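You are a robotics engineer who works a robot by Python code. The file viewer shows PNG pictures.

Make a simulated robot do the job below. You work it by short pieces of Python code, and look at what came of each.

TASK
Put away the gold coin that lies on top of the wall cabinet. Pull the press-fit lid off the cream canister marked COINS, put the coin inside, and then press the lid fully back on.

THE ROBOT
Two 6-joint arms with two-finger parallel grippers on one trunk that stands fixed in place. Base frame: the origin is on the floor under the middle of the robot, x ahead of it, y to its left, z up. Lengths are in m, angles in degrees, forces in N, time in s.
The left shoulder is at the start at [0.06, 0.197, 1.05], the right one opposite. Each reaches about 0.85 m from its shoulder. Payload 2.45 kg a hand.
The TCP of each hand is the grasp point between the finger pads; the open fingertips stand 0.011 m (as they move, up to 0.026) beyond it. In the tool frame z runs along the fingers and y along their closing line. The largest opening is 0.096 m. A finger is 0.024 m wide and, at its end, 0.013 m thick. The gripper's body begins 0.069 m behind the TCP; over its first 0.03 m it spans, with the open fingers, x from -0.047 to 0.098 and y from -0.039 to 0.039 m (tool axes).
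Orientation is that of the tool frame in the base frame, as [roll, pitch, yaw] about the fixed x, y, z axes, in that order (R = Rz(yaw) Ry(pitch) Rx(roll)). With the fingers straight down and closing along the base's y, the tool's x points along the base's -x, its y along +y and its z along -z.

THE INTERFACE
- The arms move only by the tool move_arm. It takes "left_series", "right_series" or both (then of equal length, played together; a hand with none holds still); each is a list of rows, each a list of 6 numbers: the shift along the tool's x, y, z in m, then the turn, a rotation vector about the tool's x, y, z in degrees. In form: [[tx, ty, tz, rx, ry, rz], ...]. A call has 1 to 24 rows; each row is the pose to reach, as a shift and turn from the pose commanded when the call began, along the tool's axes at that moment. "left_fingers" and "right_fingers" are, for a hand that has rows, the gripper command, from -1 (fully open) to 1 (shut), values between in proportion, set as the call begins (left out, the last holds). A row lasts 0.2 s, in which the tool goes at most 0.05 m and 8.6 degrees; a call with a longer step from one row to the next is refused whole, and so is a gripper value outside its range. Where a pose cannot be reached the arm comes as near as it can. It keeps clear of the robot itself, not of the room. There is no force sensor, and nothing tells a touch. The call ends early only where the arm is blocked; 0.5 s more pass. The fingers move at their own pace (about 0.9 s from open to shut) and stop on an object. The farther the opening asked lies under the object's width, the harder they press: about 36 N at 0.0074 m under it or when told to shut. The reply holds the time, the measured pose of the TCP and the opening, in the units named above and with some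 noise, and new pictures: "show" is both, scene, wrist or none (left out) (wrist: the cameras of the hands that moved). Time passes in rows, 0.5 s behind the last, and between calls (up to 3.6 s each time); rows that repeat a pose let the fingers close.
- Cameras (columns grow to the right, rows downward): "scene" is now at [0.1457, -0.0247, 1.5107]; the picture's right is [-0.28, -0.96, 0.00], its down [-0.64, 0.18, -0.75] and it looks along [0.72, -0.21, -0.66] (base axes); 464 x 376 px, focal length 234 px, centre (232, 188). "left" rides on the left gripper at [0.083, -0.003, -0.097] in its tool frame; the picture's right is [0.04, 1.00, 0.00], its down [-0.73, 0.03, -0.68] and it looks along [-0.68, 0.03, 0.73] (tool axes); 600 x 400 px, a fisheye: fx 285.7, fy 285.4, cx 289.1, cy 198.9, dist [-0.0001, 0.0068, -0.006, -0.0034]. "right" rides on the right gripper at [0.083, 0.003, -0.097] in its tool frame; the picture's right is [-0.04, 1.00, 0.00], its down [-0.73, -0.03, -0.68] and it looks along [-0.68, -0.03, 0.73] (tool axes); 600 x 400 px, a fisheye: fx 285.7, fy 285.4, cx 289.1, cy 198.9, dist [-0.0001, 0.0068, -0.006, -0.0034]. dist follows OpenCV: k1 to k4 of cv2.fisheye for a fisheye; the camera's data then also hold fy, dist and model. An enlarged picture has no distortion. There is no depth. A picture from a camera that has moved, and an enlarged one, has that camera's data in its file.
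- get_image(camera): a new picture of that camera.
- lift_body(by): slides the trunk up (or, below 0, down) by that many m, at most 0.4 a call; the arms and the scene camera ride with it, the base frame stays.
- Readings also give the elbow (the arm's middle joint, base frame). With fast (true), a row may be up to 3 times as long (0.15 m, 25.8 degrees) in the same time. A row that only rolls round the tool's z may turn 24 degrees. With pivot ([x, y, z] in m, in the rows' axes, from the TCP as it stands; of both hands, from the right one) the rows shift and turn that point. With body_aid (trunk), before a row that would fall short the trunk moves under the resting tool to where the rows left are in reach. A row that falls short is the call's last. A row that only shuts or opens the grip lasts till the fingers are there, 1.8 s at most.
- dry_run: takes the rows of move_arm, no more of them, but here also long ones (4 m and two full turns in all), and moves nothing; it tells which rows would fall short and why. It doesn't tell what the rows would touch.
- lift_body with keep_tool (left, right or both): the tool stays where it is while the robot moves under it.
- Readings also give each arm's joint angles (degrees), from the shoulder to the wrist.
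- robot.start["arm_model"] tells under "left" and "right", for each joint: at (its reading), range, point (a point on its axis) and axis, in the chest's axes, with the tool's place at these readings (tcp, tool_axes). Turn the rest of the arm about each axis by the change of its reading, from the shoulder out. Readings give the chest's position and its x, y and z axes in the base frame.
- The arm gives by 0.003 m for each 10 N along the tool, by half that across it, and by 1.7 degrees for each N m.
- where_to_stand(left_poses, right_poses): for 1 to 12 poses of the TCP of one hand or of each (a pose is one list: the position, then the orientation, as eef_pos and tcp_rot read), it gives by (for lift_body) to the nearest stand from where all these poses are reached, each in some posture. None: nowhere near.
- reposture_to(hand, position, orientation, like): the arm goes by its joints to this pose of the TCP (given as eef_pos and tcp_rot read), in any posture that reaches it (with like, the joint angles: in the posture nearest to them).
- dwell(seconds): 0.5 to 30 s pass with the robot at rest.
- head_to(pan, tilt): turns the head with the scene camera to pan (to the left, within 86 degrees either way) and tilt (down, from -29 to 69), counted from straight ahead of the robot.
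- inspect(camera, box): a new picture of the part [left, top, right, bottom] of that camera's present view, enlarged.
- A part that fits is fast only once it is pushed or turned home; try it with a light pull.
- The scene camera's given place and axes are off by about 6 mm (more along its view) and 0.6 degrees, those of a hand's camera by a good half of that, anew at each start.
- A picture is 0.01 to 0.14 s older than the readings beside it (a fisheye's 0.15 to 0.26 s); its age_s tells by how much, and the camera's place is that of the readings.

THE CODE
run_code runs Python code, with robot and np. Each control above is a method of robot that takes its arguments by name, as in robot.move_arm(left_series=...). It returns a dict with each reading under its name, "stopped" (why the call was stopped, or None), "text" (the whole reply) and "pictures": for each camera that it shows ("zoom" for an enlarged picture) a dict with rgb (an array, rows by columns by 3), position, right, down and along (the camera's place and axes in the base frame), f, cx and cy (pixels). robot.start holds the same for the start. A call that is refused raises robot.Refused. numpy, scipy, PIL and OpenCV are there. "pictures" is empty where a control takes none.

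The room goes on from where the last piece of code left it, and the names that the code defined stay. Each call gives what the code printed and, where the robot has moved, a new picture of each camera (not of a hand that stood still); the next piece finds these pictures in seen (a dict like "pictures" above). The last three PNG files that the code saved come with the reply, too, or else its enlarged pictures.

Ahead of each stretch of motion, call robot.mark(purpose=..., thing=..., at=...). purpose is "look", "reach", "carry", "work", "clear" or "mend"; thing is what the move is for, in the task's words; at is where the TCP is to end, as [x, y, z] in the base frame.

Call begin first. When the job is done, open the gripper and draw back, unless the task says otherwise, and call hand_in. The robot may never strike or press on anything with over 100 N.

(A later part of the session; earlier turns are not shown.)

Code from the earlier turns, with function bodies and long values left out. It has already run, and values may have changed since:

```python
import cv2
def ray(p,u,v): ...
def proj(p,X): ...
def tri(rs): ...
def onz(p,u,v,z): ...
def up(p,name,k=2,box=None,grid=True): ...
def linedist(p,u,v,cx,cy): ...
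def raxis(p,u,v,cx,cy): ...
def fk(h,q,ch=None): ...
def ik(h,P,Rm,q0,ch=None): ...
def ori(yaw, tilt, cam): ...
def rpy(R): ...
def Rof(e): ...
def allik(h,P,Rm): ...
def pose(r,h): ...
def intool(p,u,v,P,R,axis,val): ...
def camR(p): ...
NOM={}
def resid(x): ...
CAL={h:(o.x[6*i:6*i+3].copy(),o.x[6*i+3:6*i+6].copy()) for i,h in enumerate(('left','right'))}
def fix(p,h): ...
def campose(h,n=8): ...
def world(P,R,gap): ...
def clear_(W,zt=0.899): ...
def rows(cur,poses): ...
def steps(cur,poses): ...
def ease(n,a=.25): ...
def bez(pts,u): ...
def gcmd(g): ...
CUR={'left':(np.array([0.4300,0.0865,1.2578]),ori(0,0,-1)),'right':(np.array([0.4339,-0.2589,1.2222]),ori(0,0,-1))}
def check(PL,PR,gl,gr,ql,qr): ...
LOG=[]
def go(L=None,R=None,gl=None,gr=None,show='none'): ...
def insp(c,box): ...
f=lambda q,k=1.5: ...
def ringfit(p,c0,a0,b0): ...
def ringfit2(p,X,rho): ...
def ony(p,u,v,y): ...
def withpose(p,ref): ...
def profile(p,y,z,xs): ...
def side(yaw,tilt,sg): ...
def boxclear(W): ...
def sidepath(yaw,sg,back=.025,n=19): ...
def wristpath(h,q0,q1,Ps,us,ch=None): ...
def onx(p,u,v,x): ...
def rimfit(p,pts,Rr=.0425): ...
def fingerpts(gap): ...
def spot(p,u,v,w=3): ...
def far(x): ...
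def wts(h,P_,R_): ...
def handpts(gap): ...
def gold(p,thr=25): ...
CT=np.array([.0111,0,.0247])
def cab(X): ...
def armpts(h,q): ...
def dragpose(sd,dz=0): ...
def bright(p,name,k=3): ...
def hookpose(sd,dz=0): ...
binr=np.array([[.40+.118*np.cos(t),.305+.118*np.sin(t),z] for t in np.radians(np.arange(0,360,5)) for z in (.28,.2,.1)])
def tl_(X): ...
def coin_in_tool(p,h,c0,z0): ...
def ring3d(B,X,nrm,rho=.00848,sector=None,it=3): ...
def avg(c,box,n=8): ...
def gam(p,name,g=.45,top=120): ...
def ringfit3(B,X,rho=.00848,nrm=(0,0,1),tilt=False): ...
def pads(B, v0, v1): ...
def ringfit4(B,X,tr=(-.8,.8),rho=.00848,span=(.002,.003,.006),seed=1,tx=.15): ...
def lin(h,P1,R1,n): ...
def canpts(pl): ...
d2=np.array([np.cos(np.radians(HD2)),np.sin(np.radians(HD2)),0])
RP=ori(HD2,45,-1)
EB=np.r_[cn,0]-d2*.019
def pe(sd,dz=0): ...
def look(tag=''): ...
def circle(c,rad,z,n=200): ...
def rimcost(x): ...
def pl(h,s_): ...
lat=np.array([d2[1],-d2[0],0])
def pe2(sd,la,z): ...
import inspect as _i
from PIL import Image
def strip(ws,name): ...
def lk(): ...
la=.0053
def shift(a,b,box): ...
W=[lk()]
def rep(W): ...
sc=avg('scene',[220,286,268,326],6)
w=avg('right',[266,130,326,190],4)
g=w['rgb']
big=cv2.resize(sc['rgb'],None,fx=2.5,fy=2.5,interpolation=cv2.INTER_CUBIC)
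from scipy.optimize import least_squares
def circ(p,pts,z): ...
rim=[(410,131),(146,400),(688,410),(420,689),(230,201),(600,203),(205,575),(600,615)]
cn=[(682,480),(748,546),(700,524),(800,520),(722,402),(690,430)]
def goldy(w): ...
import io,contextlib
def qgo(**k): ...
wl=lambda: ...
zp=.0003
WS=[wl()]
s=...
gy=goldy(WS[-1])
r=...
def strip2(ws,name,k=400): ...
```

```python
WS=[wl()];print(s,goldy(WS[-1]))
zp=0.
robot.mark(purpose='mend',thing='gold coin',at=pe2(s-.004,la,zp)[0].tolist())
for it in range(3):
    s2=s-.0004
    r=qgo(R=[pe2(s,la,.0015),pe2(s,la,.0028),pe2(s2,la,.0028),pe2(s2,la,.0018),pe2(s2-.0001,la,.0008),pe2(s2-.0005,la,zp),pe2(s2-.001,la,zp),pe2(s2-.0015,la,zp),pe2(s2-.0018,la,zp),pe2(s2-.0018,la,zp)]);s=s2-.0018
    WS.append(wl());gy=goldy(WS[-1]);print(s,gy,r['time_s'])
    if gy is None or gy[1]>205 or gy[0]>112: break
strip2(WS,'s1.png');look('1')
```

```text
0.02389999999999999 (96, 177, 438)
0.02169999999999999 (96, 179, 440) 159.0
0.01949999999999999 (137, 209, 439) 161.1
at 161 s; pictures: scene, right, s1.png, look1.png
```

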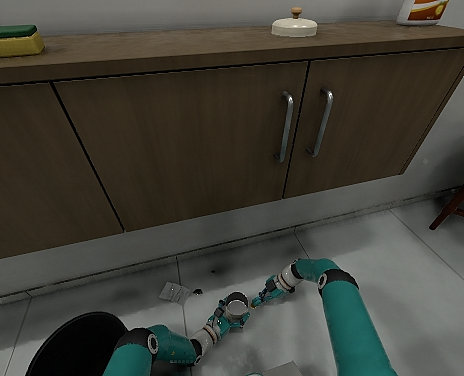

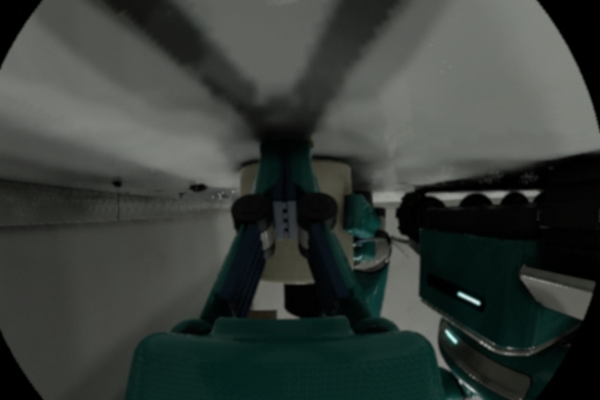

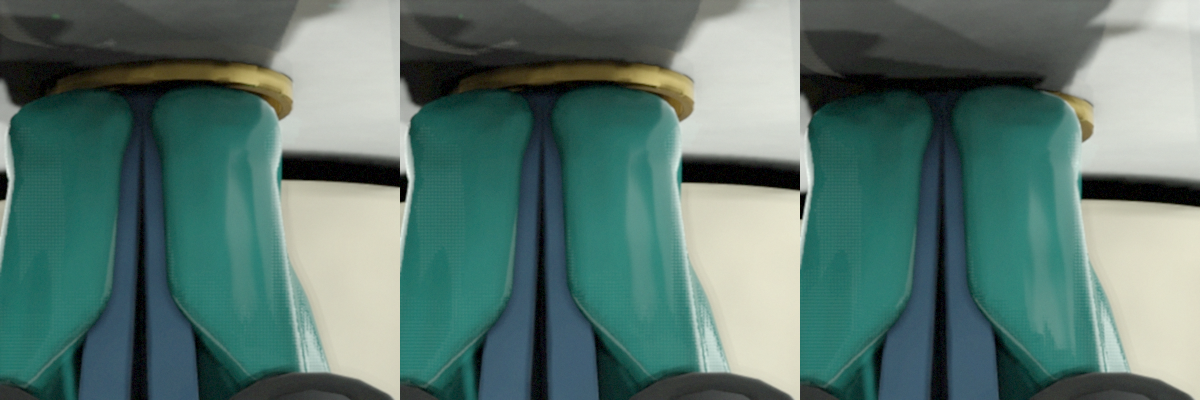

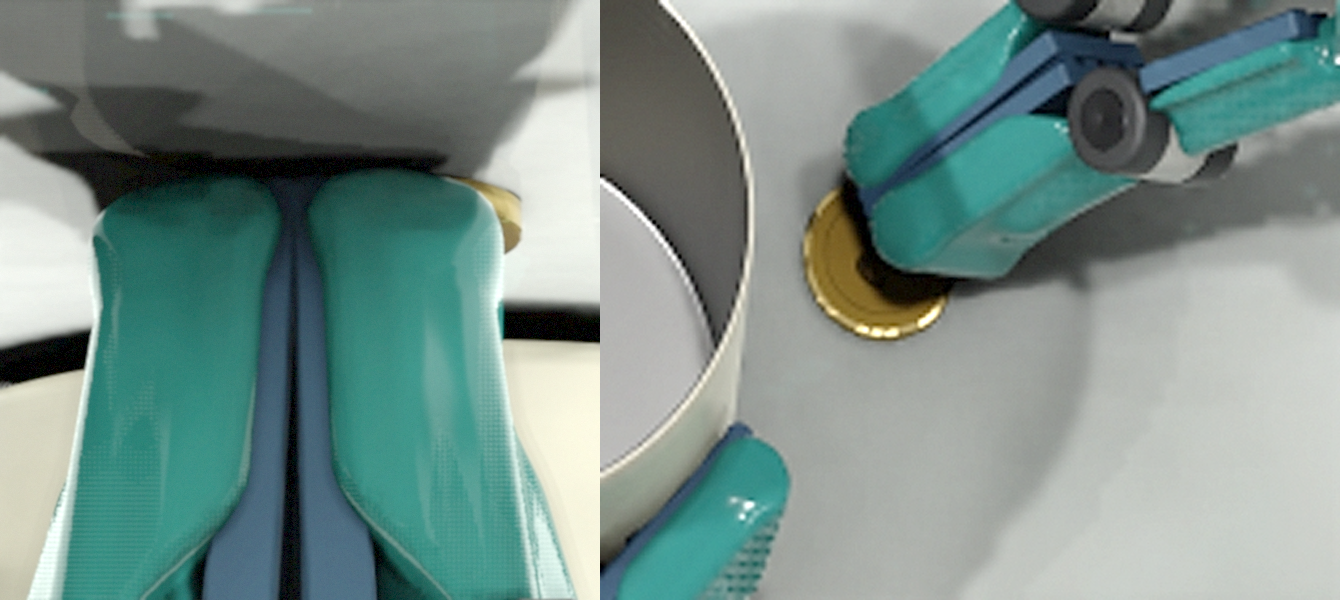

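```python
for c,r_ in LOG:
    out=[]
    for h in ('left','right'):
        P,Rm=c[h];tl=np.degrees(np.arccos(-Rm[2,2]));roll=np.degrees(np.arcsin(Rm[2,1]))
        out.append('%s P%s tilt%3.0f yz%3.0f gap%.4f'%(h[0],np.round(P,3),tl,roll,r_[h+'_finger_gap']))
    print('%.1f'%r_['time_s'],' | '.join(out))
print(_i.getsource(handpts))
import os;print(sorted(os.listdir('.')))
```

```text
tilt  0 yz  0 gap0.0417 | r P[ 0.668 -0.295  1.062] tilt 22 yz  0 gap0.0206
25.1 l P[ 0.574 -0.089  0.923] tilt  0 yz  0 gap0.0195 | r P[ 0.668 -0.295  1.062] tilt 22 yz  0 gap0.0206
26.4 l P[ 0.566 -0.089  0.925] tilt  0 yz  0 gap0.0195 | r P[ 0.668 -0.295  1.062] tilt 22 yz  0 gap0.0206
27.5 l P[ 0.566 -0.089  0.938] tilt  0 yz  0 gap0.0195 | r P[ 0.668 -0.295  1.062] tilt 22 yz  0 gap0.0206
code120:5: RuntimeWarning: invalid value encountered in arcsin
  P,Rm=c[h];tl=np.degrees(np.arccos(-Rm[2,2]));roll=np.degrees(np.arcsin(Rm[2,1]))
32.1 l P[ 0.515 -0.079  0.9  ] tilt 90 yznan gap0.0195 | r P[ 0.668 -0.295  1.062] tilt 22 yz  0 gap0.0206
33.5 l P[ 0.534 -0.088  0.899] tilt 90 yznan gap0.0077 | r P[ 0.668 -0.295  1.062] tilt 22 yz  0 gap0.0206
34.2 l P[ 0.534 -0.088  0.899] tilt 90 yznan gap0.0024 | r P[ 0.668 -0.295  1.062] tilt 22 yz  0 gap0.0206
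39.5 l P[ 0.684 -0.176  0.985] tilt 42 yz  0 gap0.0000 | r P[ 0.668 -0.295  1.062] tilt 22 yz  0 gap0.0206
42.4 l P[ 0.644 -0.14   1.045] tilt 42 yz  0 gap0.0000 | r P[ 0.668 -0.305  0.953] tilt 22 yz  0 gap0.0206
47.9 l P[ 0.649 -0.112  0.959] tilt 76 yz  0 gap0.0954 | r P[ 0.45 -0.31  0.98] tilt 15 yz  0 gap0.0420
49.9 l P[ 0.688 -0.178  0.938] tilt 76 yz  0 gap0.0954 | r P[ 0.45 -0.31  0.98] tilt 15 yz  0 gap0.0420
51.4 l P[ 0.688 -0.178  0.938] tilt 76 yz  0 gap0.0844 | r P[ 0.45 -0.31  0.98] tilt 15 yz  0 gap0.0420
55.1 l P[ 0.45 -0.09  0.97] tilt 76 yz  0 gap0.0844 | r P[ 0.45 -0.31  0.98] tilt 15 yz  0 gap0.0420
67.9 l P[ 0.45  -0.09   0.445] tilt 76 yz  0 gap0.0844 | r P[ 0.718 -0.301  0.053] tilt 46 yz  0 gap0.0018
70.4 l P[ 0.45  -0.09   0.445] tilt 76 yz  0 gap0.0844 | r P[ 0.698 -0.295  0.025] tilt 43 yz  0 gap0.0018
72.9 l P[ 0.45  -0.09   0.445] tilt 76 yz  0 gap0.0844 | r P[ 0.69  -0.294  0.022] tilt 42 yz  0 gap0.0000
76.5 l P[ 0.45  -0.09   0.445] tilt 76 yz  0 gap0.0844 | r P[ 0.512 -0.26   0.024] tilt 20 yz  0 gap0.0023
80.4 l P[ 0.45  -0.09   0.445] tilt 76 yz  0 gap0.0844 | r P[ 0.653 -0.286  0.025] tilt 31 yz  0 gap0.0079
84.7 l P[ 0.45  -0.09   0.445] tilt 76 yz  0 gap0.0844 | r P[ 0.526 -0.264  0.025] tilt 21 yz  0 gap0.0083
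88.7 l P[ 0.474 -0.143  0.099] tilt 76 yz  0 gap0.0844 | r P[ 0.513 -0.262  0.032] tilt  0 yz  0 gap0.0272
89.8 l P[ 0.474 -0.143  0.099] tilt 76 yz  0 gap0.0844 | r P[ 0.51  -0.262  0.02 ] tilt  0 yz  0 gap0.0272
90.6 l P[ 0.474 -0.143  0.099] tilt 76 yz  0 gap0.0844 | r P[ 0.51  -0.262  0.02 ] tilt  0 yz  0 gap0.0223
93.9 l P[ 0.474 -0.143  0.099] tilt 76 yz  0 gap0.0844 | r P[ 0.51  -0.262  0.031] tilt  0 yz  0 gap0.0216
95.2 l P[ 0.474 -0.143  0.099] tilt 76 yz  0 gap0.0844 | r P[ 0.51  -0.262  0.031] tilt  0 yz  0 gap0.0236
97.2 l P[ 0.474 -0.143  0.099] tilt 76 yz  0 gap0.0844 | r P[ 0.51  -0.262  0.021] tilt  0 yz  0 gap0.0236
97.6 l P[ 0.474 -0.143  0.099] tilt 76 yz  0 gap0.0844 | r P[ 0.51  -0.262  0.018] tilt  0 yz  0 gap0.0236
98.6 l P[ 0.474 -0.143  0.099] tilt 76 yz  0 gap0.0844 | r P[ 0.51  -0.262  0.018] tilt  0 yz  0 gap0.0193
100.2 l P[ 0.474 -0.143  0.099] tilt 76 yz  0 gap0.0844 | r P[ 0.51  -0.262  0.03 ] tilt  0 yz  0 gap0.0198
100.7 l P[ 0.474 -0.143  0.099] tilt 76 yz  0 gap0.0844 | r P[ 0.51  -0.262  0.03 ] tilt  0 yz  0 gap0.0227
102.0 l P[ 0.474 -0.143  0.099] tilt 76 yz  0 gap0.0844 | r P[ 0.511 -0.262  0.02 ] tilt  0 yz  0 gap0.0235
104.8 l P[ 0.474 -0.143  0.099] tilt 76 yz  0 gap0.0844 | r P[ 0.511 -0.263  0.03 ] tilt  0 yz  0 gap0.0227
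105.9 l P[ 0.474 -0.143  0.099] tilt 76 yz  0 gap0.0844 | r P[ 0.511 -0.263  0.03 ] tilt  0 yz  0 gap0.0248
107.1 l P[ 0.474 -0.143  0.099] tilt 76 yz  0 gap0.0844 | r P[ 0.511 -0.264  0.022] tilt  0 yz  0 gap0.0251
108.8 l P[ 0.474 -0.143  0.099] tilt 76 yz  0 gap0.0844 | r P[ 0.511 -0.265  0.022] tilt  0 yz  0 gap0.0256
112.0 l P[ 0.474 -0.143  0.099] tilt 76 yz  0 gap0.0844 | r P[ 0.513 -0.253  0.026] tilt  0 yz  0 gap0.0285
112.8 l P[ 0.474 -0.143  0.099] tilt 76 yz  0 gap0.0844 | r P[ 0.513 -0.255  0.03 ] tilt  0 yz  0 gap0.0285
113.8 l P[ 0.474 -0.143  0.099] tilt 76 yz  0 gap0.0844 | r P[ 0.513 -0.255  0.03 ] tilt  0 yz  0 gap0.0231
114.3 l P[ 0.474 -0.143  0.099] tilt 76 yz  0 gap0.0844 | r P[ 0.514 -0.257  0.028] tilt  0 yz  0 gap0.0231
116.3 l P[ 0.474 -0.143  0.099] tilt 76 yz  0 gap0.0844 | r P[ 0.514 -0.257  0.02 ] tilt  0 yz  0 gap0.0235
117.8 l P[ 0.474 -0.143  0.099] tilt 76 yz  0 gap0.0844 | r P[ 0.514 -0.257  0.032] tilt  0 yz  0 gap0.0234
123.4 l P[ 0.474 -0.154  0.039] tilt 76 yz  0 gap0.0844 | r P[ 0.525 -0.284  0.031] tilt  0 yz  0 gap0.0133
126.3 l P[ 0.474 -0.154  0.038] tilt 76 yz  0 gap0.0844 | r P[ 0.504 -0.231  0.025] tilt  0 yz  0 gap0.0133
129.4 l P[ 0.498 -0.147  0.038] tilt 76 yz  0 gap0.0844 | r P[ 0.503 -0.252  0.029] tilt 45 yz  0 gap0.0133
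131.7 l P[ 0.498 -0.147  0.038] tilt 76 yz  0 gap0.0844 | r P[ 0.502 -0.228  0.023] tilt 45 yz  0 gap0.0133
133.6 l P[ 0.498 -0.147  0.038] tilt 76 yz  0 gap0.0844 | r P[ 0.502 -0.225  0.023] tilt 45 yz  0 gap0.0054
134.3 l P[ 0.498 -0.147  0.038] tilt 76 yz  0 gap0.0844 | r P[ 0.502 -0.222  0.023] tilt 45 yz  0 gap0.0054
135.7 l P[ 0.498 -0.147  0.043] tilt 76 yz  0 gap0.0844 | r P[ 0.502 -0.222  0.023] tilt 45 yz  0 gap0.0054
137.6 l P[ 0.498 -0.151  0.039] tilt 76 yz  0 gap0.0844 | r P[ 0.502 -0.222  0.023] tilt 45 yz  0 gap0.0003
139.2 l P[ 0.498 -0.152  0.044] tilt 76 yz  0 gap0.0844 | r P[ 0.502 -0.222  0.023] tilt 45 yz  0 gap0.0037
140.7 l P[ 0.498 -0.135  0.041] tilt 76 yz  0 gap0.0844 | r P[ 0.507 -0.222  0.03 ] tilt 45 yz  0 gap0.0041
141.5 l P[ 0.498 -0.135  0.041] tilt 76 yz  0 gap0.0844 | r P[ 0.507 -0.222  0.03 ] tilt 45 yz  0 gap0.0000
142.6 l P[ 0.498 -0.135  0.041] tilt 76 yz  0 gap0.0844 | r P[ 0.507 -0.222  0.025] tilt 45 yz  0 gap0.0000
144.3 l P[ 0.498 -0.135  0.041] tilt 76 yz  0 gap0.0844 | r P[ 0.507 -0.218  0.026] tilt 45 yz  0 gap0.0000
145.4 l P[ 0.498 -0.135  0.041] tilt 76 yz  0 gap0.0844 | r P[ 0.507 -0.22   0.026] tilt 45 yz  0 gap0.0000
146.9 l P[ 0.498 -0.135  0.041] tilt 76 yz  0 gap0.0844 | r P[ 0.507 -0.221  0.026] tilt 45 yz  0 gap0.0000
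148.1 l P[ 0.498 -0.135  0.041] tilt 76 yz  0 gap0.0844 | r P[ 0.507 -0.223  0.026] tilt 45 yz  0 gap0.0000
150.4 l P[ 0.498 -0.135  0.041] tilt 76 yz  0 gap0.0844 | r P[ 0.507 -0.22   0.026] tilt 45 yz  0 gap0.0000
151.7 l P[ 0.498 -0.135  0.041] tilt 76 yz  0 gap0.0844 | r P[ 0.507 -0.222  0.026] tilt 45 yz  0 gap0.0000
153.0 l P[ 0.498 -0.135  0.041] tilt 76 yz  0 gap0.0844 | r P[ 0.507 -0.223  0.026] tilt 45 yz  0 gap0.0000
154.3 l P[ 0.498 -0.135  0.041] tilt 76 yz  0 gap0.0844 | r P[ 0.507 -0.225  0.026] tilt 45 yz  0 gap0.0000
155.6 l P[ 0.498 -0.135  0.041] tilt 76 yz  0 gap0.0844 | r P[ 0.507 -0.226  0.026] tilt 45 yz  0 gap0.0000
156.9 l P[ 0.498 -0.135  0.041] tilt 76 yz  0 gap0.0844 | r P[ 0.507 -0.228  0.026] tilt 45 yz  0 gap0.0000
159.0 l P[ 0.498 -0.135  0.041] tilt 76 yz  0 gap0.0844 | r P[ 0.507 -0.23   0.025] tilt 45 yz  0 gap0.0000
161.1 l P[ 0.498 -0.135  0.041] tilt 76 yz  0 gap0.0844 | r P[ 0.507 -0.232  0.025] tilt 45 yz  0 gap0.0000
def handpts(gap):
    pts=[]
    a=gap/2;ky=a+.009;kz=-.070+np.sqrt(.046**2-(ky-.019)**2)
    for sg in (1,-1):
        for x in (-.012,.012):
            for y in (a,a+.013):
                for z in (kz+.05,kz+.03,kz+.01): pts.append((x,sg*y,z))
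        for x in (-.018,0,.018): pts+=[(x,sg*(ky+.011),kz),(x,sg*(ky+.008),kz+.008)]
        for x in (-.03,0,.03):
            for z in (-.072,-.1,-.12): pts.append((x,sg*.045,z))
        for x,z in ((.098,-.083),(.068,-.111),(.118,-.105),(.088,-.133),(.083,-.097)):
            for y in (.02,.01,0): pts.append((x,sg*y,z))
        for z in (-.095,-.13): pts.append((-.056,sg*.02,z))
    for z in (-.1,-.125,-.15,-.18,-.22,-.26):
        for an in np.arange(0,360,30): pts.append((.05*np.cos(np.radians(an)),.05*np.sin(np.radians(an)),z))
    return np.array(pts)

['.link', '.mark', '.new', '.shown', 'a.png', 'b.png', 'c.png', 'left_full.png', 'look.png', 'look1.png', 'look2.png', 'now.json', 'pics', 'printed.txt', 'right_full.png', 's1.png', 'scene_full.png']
at 161 s; pictures: none, as the robot has not moved
```

```python
w=avg('right',[266,130,326,190],5);B=coin_in_tool(w,'right',0,0)
print(w['f'],w['rgb'].shape)
g=w['rgb']
# pad centre line and coin's right extreme
row=g[260:330,180:260].mean((0,2));uc=180+np.argmin(row);print('slit',uc)
Pc=onz(B,uc,295,.012);print('slit in tool',Pc)
o,d=ray(B,439.5,180)
hd=RP.T@d2;t=((CT@hd+.0143)-o@hd)/(d@hd);X=o+d*t;print('coin right extreme in tool',X,'centre y',X[1]-.011875-Pc[1])
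```

```text
2238.3 (600, 600, 3)
slit 212
slit in tool [ 0.0091 -0.0001  0.012 ]
coin right extreme in tool [0.0017 0.0145 0.0356] centre y 0.00267867812045459
at 161 s; pictures: 503_zoom.png, 504_zoom.png, 505_zoom.png
```

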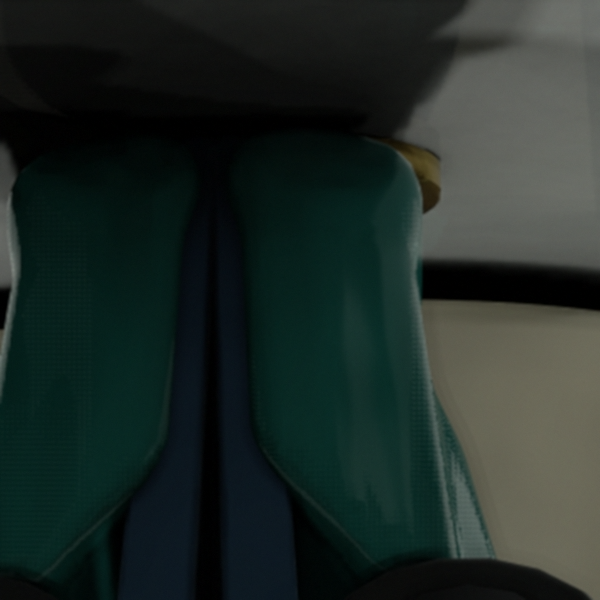

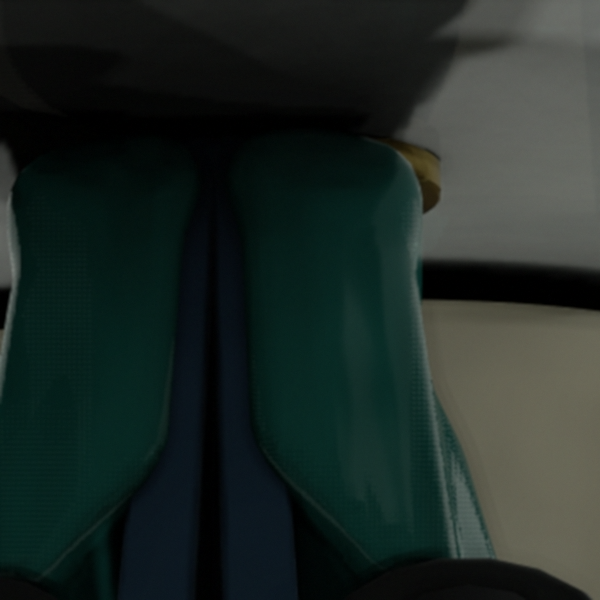

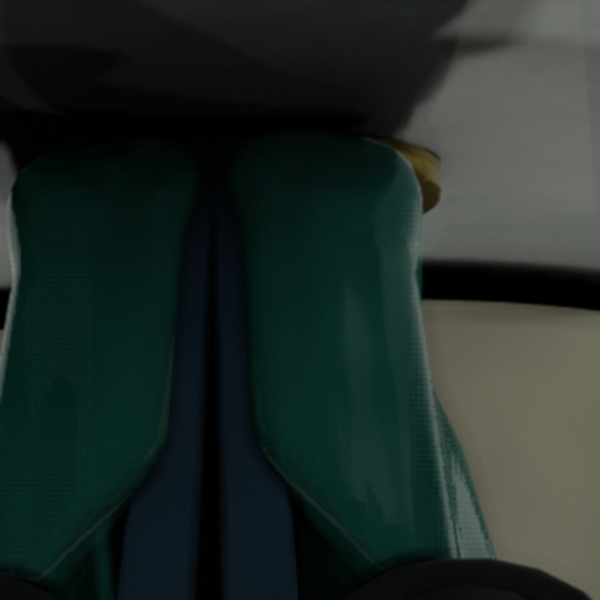

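```python
la=.0026;s1=.0335
robot.mark(purpose='mend',thing='gold coin',at=pe2(s1,la,.0005)[0].tolist())
r=go(R=[pe2(s-.0003,.0053,.003),pe2(s+.001,.005,.0055),pe2(s+.005,.004,.006),pe2(s+.010,.003,.006),pe2(s1,la,.0055),pe2(s1,la,.004),pe2(s1,la,.002),pe2(s1,la,.0008),pe2(s1,la,.0008)],gr=gcmd(.0285))
s=s1
w=avg('right',[242,118,330,186],6);gam(w,'a.png',.5,130)
sc=avg('scene',[246,296,268,318],4);sc['rgb']=cv2.resize(sc['rgb'],None,fx=2,fy=2,interpolation=cv2.INTER_CUBIC);gam(sc,'b.png',.7,160)
print(w['f'],w['rgb'].shape)
```

```text
stopped None t 163.1 chest [0.0007, 0.0011, 0.5238]
left [ 0.4981 -0.1349  0.0423] err [0.3595 0.4218 1.3742] rot [-0.18 -0.08 -0.2 ] gap 0.0844 [1.3, 113.9, 0.0, 66.0, 123.9, 59.2, -11.7]
right [ 0.5053 -0.2191  0.0268] err [ 1.1483 -0.8063  0.6856] rot [-0.11  0.21  0.01] gap 0.0288 [32.1, 92.6, 0.0, 50.6, 24.7, 54.6, -141.4]
1881.3 (600, 600, 3)
at 163 s; pictures: scene, right, a.png, b.png
```

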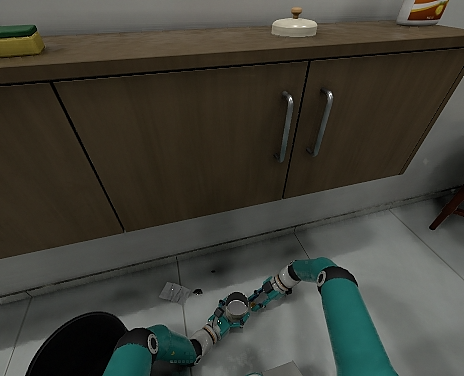

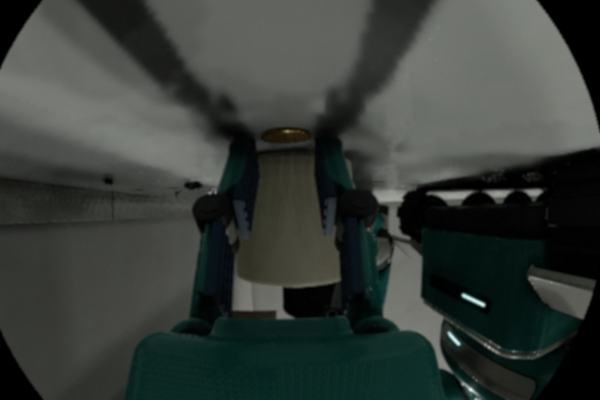

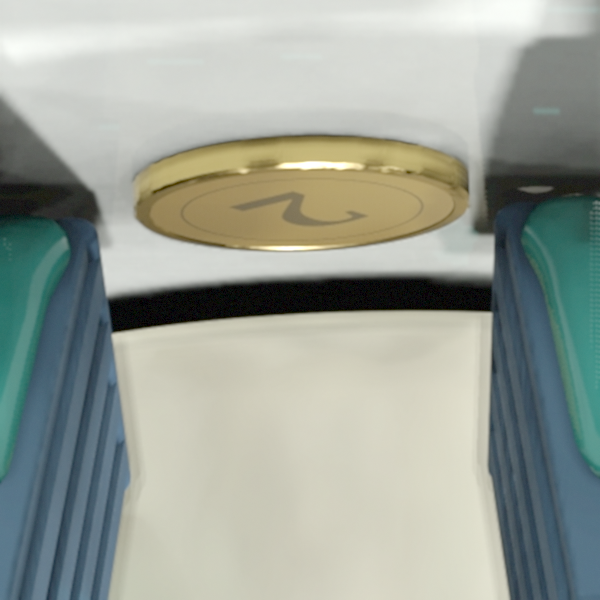

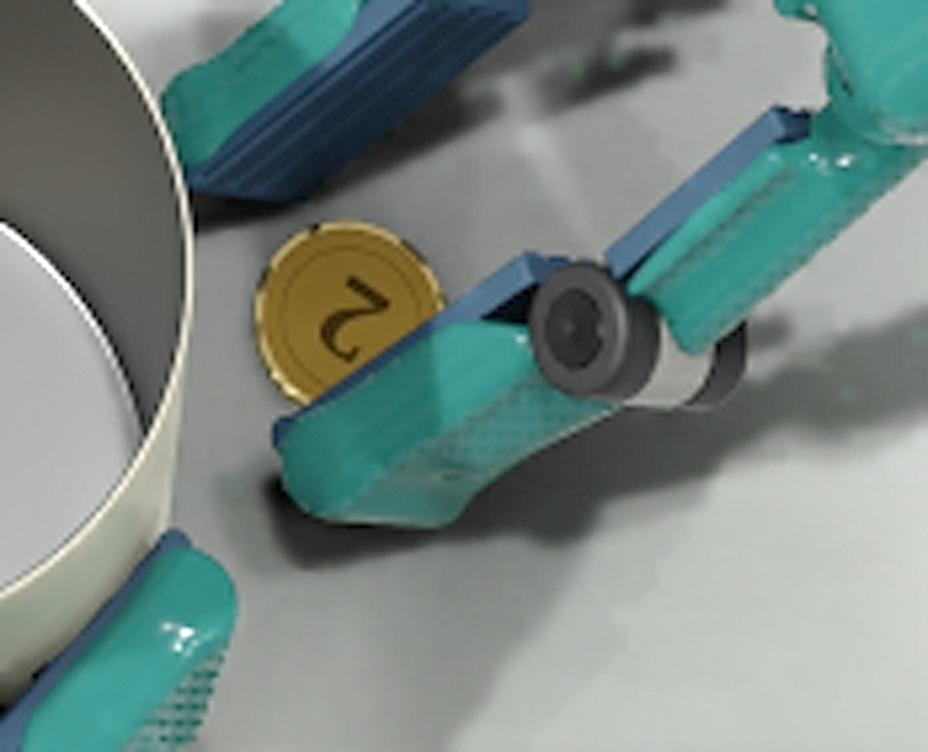

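```python
print(CAL,NOM['right'][0])
B=coin_in_tool(w,'right',0,0);print(B['position'])
big=w['rgb'][110:290,60:560];gam({'rgb':cv2.resize(big,None,fx=3,fy=3,interpolation=cv2.INTER_CUBIC)},'a.png',.5,130)
upt=RP.T@[0,0,1];hd=RP.T@d2;yt=np.array([0,1.,0])
def show(c,name):
    im=(np.clip(w['rgb']/130,0,1)**.5*255).astype(np.uint8)[110:290,60:560];im=cv2.resize(im,None,fx=3,fy=3,interpolation=cv2.INTER_CUBIC)
    an=np.radians(np.arange(0,360,4))
    for rr,dz,col in ((.011875,0,(255,0,0)),(.011875,-.00235,(0,0,255)),(.00848,0,(0,255,0))):
        for u,v in proj(B,c+upt*dz+rr*(np.outer(np.cos(an),hd)+np.outer(np.sin(an),yt))): cv2.circle(im,(int((u-60+.5)*3),int((v-110+.5)*3)),1,col,-1)
    Image.fromarray(im).save(name)
def sil(c):
    an=np.radians(np.arange(0,360,1));ring=np.outer(np.cos(an),hd)+np.outer(np.sin(an),yt)
    t=proj(B,c+.011875*ring);b=proj(B,c-upt*.00235+.011875*ring);a=np.r_[t,b]
    return np.array([a[:,0].min(),a[:,0].max(),a[:,1].min(),a[:,1].max()])
o=least_squares(lambda c:sil(c)-[133,468.5,134.5,250.5],CT,x_scale=1e-3);c=o.x
E=CT+[0,0,.0011]
print(c,o.fun,'coin top centre rel. low edge: ahead',(c-E)@hd*1000,'up',(c-E)@upt*1000,'y',c[1]*1000)
show(c,'b.png')
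for nm,(u,v) in dict(rc=(495,215),lc=(99,235),rcrown=(565,196),lcrown=(30,217)).items():
    o_,d_=ray(B,u,v);t=(E@hd-o_@hd)/(d_@hd);X=o_+d_*t;print(nm,'y',X[1]*1000,'up',(X-E)@upt*1000)
```

```text
{'left': (array([0.0007, 0.0009, 0.0019]), array([0.01  , 0.0019, 0.0003])), 'right': (array([-0.0023,  0.0014,  0.0031]), array([0.0076, 0.0019, 0.0008]))} [ 0.083  0.003 -0.097]
[ 0.0807  0.0044 -0.0939]
[0.0117 0.0004 0.0259] [ 1.5008 -1.5019 -3.7012  4.4047] coin top centre rel. low edge: ahead -0.3612384158073593 up -0.45820835835336143 y 0.4113112923781403
rc y 14.294247235847143 up 0.01602692238514597
lc y -14.276753307511262 up 0.43853720014536673
rcrown y 19.353969013232454 up -1.1814046953757853
lcrown y -19.251578783069355 up -1.058738193969435
at 163 s; pictures: a.png, b.png
```

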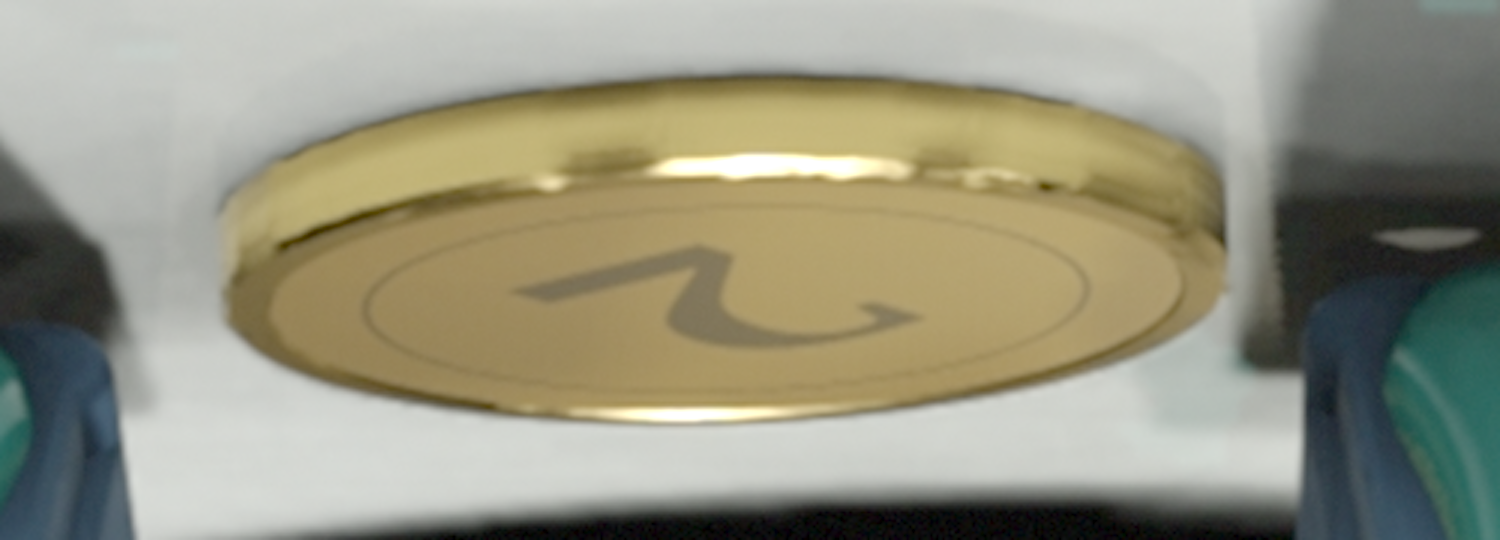

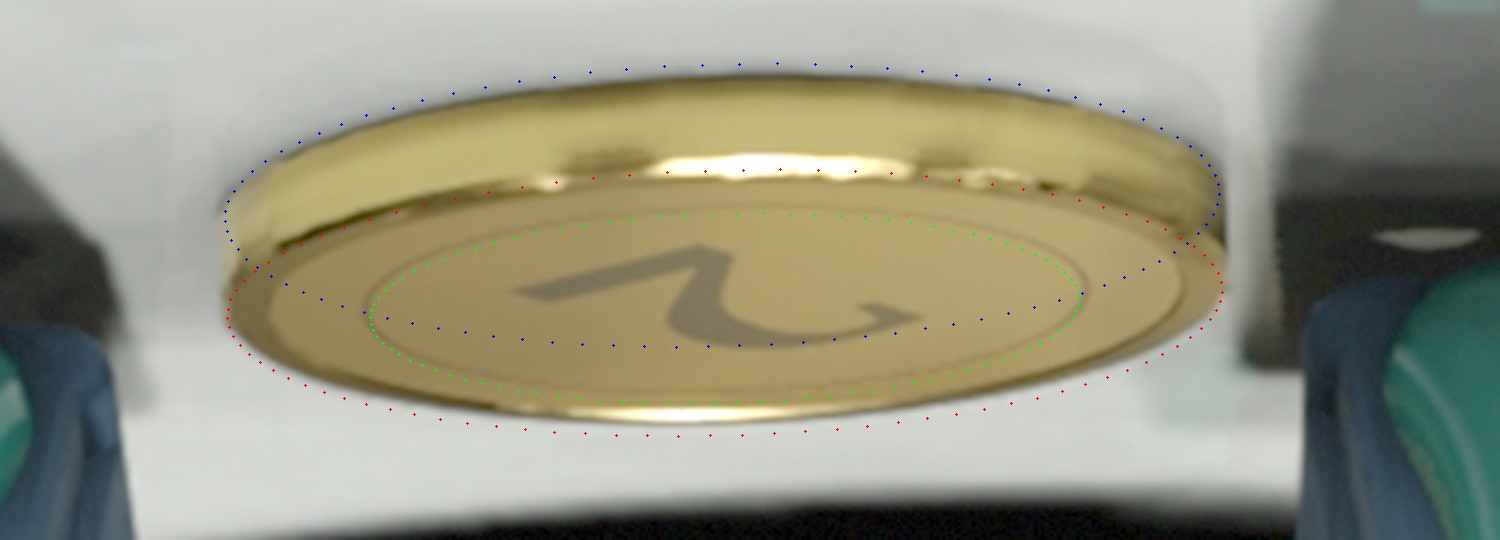

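```python
la=.0022;s=.0331;zp=-.001
robot.mark(purpose='mend',thing='gold coin',at=pe2(s,la,zp)[0].tolist())
wl=lambda: insp('right',[242,118,330,186])
r=go(R=[pe2(s,la,-.0002),pe2(s,la,zp),pe2(s,la,zp)])
WS=[wl()]
r=go(R=[pe2(s,la,zp)]*5,gr=gcmd(.0227))
WS.append(wl())
def strip3(ws,name,y0=110,y1=330):
    Image.fromarray(np.concatenate([cv2.resize((np.clip(w['rgb'].astype(float)/130,0,1)**.5*255).astype(np.uint8)[y0:y1],None,fx=2,fy=2,interpolation=cv2.INTER_CUBIC) for w in ws],0)).save(name)
if r['right_finger_gap']>.0222:
    r=go(R=[pe2(s,la,z) for z in (0,.0015,.004,.007,.008,.008)])
    WS.append(wl())
strip3(WS,'s1.png')
```

```text
stopped None t 163.8 chest [0.0005, 0.0011, 0.5239]
left [ 0.4982 -0.1349  0.0426] err [0.4595 0.4218 1.6742] rot [-0.09 -0.05 -0.2 ] gap 0.0844 [1.3, 113.9, 0.0, 65.9, 123.9, 59.2, -11.6]
right [ 0.5033 -0.2191  0.0266] err [-0.4659 -0.3926  2.2856] rot [-0.    0.14  0.04] gap 0.0288 [32.3, 92.8, 0.0, 50.3, 24.7, 54.8, -141.6]
stopped None t 165.2 chest [0.0005, 0.0011, 0.5238]
left [ 0.4981 -0.1349  0.0425] err [0.3595 0.4218 1.5742] rot [-0.09 -0.05 -0.2 ] gap 0.0844 [1.3, 113.9, 0.0, 65.9, 123.9, 59.2, -11.7]
right [ 0.5043 -0.2198  0.0265] err [ 0.5341 -1.0926  2.1856] rot [ 0.3   0.01 -0.1 ] gap 0.0239 [32.5, 92.9, 0.0, 49.9, 25.0, 55.3, -141.8]
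stopped None t 166.5 chest [0.0006, 0.0011, 0.5238]
left [ 0.4981 -0.1349  0.0424] err [0.3595 0.4218 1.4742] rot [-0.02  0.04 -0.39] gap 0.0844 [1.3, 113.9, 0.0, 66.0, 123.9, 59.2, -11.7]
right [ 0.5052 -0.2191  0.0347] err [ 1.4341 -0.3926  1.3856] rot [ 0.2   0.08 -0.03] gap 0.0239 [32.1, 91.0, 0.0, 52.9, 25.3, 54.1, -142.0]
at 167 s; pictures: scene, right, s1.png
```

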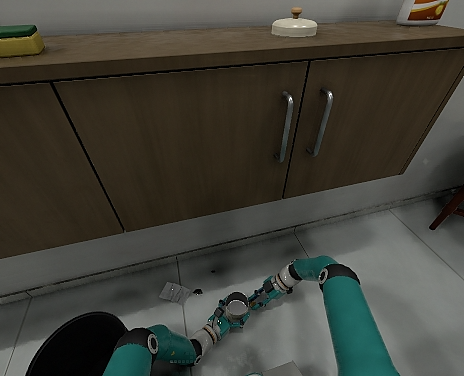

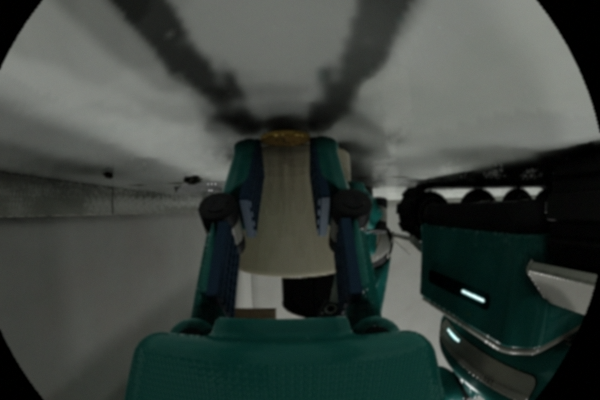

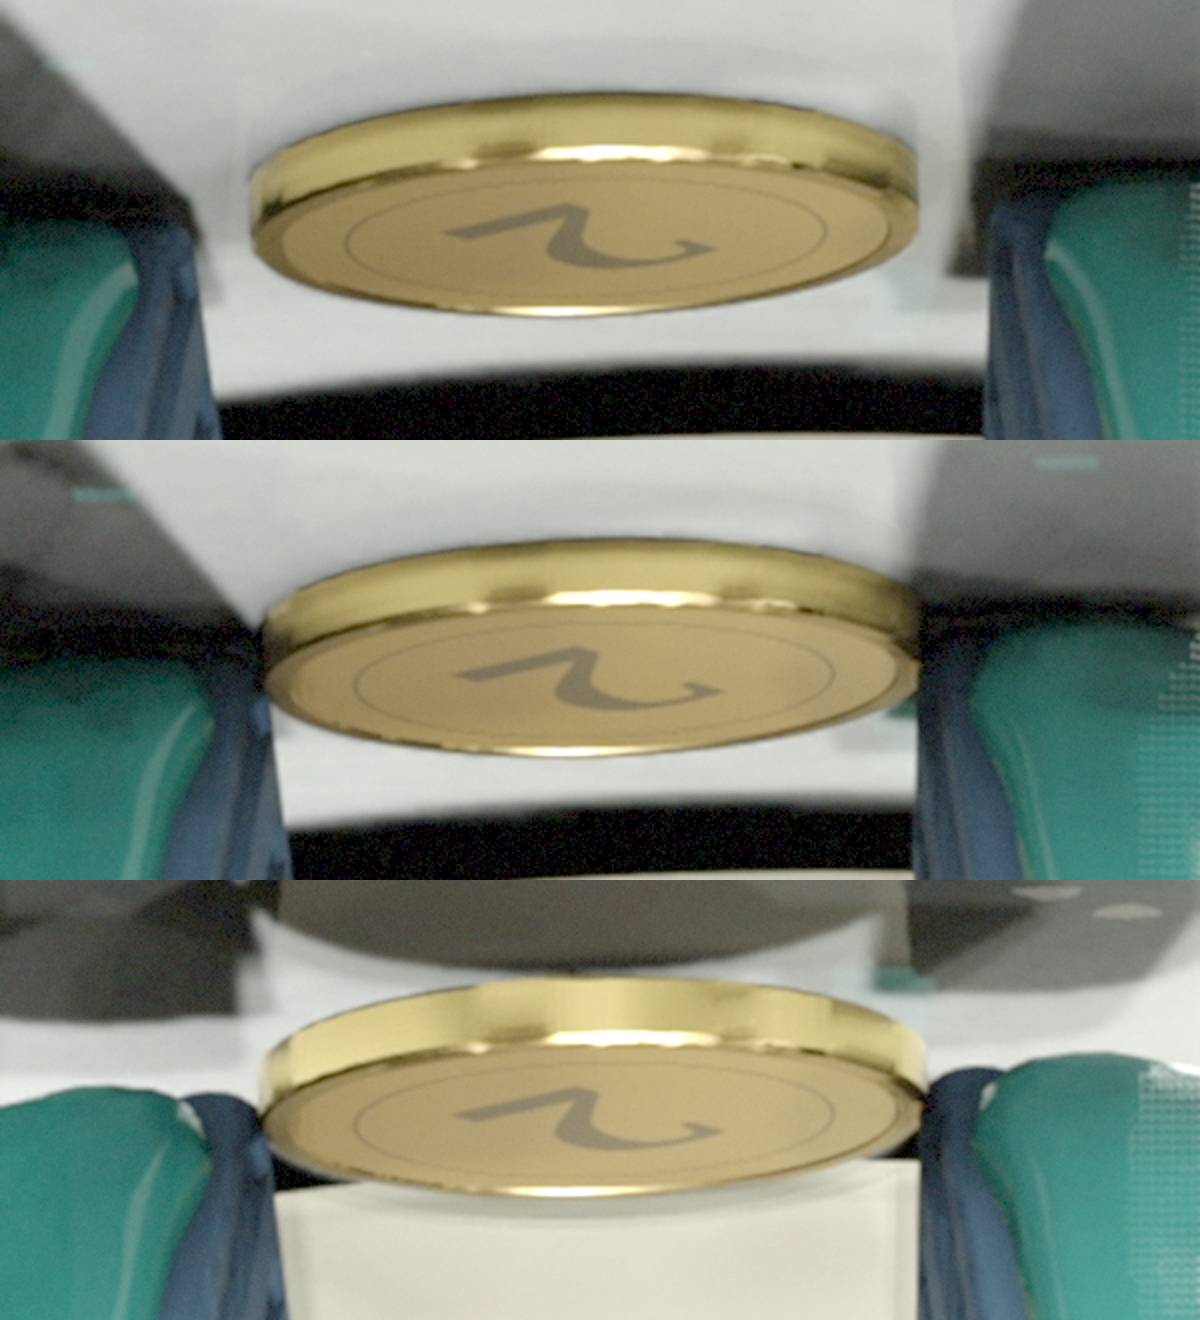

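```python
from scipy.interpolate import CubicSpline
kp=np.array([[.0331,.008],[.0335,.04],[.036,.072],[.048,.092],[.075,.098],[.100,.092],[.110,.073]])
dl=np.r_[0,np.cumsum(np.linalg.norm(np.diff(kp,axis=0),axis=1))];cs=CubicSpline(dl/dl[-1],kp)
uu=ease(13,.25);pp=cs(uu)
path=[pe2(a,.0022-.0009*u,b) for (a,b),u in zip(pp,uu)]
Cc=EB+d2*.106+lat*.0013
def clear_can(P,Rm,gap):
    X=world(P,Rm,gap);cn=P+Rm@E;an=np.radians(np.arange(0,360,20));X=np.r_[X,cn+np.stack([.012*np.cos(an),.012*np.sin(an),0*an-.002],1)]
    rr=np.hypot(*(X[:,:2]-Cc[:2]).T);return np.hypot(np.maximum(np.abs(rr-.0425)-.001,0),np.maximum(X[:,2]-.083,0)).min()
print(np.round([clear_can(P,Rm,.024)*1000 for P,Rm in path],1),clear_can(*path[-1],.031)*1000)
d=robot.dry_run(right_series=rows(CUR['right'],path));print(d['text'][:400])
if min(clear_can(P,Rm,.024) for P,Rm in path)>.004 and 'short' not in d['text'].replace('No row','').lower()[:0]:
    robot.mark(purpose='carry',thing='gold coin',at=path[-1][0].tolist())
    r=go(R=path)
    w=insp('right',[220,100,350,230]);gam(w,'a.png',.6,130)
    gam(insp('left',[160,20,420,240]),'b.png',.6,130)
```

```text
[12.9 12.4 12.5 13.1 12.2 10.7  7.3 12.  13.8 17.5 16.4 12.4 10.3] 8.303750656335042
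every row is in reach
stopped None t 169.5 chest [0.0006, 0.0011, 0.5238]
left [ 0.4981 -0.1349  0.0424] err [0.3595 0.4218 1.4742] rot [-0.02  0.04 -0.39] gap 0.0844 [1.3, 113.9, 0.0, 66.0, 123.9, 59.2, -11.7]
right [ 0.5001 -0.1424  0.1002] err [-0.0826 -0.5143  1.8856] rot [ 0.2   0.08 -0.03] gap 0.0239 [22.9, 78.9, 0.0, 76.9, 35.1, 41.5, -144.7]
at 170 s; pictures: scene, right, a.png, b.png
```

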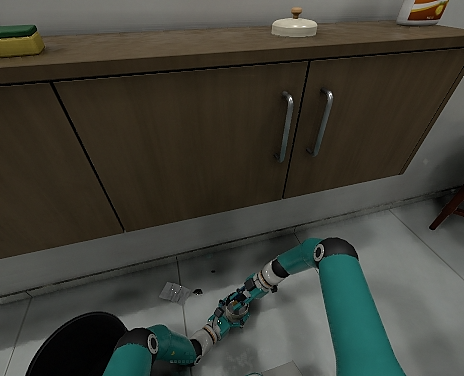

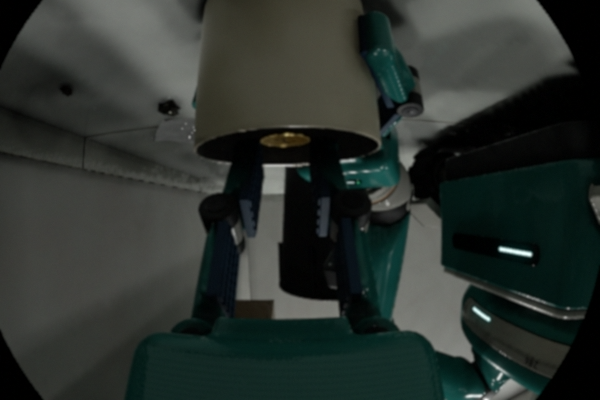

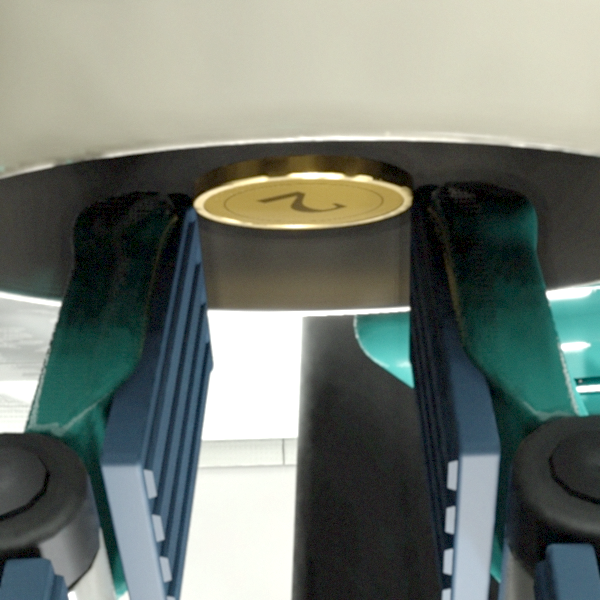

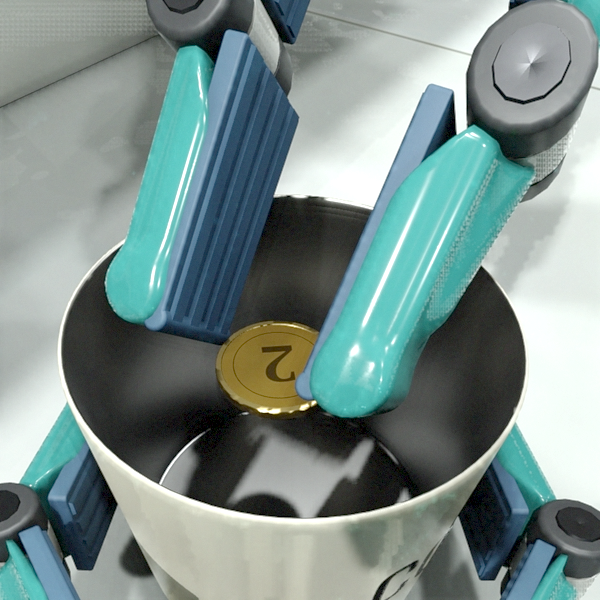

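```python
robot.mark(purpose='clear',thing='gold coin',at=pe2(.104,.0013,.10)[0].tolist())
r=go(R=[pe2(.110,.0013,.073)]*3+[pe2(.109,.0013,.077),pe2(.107,.0013,.088),pe2(.104,.0013,.10)],gr=gcmd(.031))
gam(insp('left',[160,60,420,300]),'a.png',.6,130)
sc=insp('scene',[220,286,268,326]);sc['rgb']=cv2.resize(sc['rgb'],None,fx=2,fy=2,interpolation=cv2.INTER_CUBIC);gam(sc,'b.png',.7,200)
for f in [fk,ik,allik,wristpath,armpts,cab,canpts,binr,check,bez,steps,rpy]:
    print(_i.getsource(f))
for c,r_ in LOG[:32]: print(r_['time_s'],r_['left_joint angles'],r_['right_joint angles'],np.round(c['left'][0],3),np.round(c['right'][0],3))
```

```text
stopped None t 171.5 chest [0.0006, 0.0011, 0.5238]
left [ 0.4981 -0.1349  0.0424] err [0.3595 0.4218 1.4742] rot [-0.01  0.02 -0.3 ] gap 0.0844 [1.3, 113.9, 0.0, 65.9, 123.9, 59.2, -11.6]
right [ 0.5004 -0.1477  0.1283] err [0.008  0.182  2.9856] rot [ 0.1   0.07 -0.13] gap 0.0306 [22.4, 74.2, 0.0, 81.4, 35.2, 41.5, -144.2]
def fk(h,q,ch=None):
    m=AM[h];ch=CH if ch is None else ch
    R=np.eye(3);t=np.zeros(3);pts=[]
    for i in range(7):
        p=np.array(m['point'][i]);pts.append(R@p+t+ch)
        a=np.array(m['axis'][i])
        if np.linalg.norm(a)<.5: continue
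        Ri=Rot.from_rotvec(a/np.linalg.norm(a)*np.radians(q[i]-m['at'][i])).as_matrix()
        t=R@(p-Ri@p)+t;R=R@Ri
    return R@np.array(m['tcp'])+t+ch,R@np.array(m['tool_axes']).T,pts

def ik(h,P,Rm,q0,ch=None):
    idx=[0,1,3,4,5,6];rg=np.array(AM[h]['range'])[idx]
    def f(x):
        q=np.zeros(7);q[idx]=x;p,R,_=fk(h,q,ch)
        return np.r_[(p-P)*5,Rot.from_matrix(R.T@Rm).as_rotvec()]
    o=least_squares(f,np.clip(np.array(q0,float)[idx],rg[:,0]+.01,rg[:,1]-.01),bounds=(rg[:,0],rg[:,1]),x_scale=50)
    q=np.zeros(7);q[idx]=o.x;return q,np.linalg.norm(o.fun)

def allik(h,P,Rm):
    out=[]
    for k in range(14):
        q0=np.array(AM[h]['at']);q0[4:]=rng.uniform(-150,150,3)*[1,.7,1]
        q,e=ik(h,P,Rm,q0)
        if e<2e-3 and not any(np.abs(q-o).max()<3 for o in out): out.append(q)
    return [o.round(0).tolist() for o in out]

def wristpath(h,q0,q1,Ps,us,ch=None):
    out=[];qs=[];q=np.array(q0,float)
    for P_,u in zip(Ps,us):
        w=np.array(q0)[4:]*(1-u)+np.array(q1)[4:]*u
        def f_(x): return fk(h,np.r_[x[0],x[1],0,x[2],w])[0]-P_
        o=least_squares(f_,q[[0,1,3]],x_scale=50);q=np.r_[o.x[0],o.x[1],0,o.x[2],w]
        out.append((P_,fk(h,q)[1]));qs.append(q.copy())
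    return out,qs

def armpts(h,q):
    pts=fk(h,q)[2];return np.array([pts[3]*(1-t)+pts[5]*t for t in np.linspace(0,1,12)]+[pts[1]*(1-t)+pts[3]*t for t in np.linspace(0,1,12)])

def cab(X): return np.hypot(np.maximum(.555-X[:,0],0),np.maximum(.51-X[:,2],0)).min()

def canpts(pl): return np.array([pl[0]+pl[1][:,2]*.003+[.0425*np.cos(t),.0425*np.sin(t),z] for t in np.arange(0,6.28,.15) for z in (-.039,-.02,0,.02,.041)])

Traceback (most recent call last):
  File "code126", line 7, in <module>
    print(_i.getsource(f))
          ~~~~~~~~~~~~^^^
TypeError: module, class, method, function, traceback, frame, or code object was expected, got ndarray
at 172 s; pictures: scene, right, a.png, b.png
```

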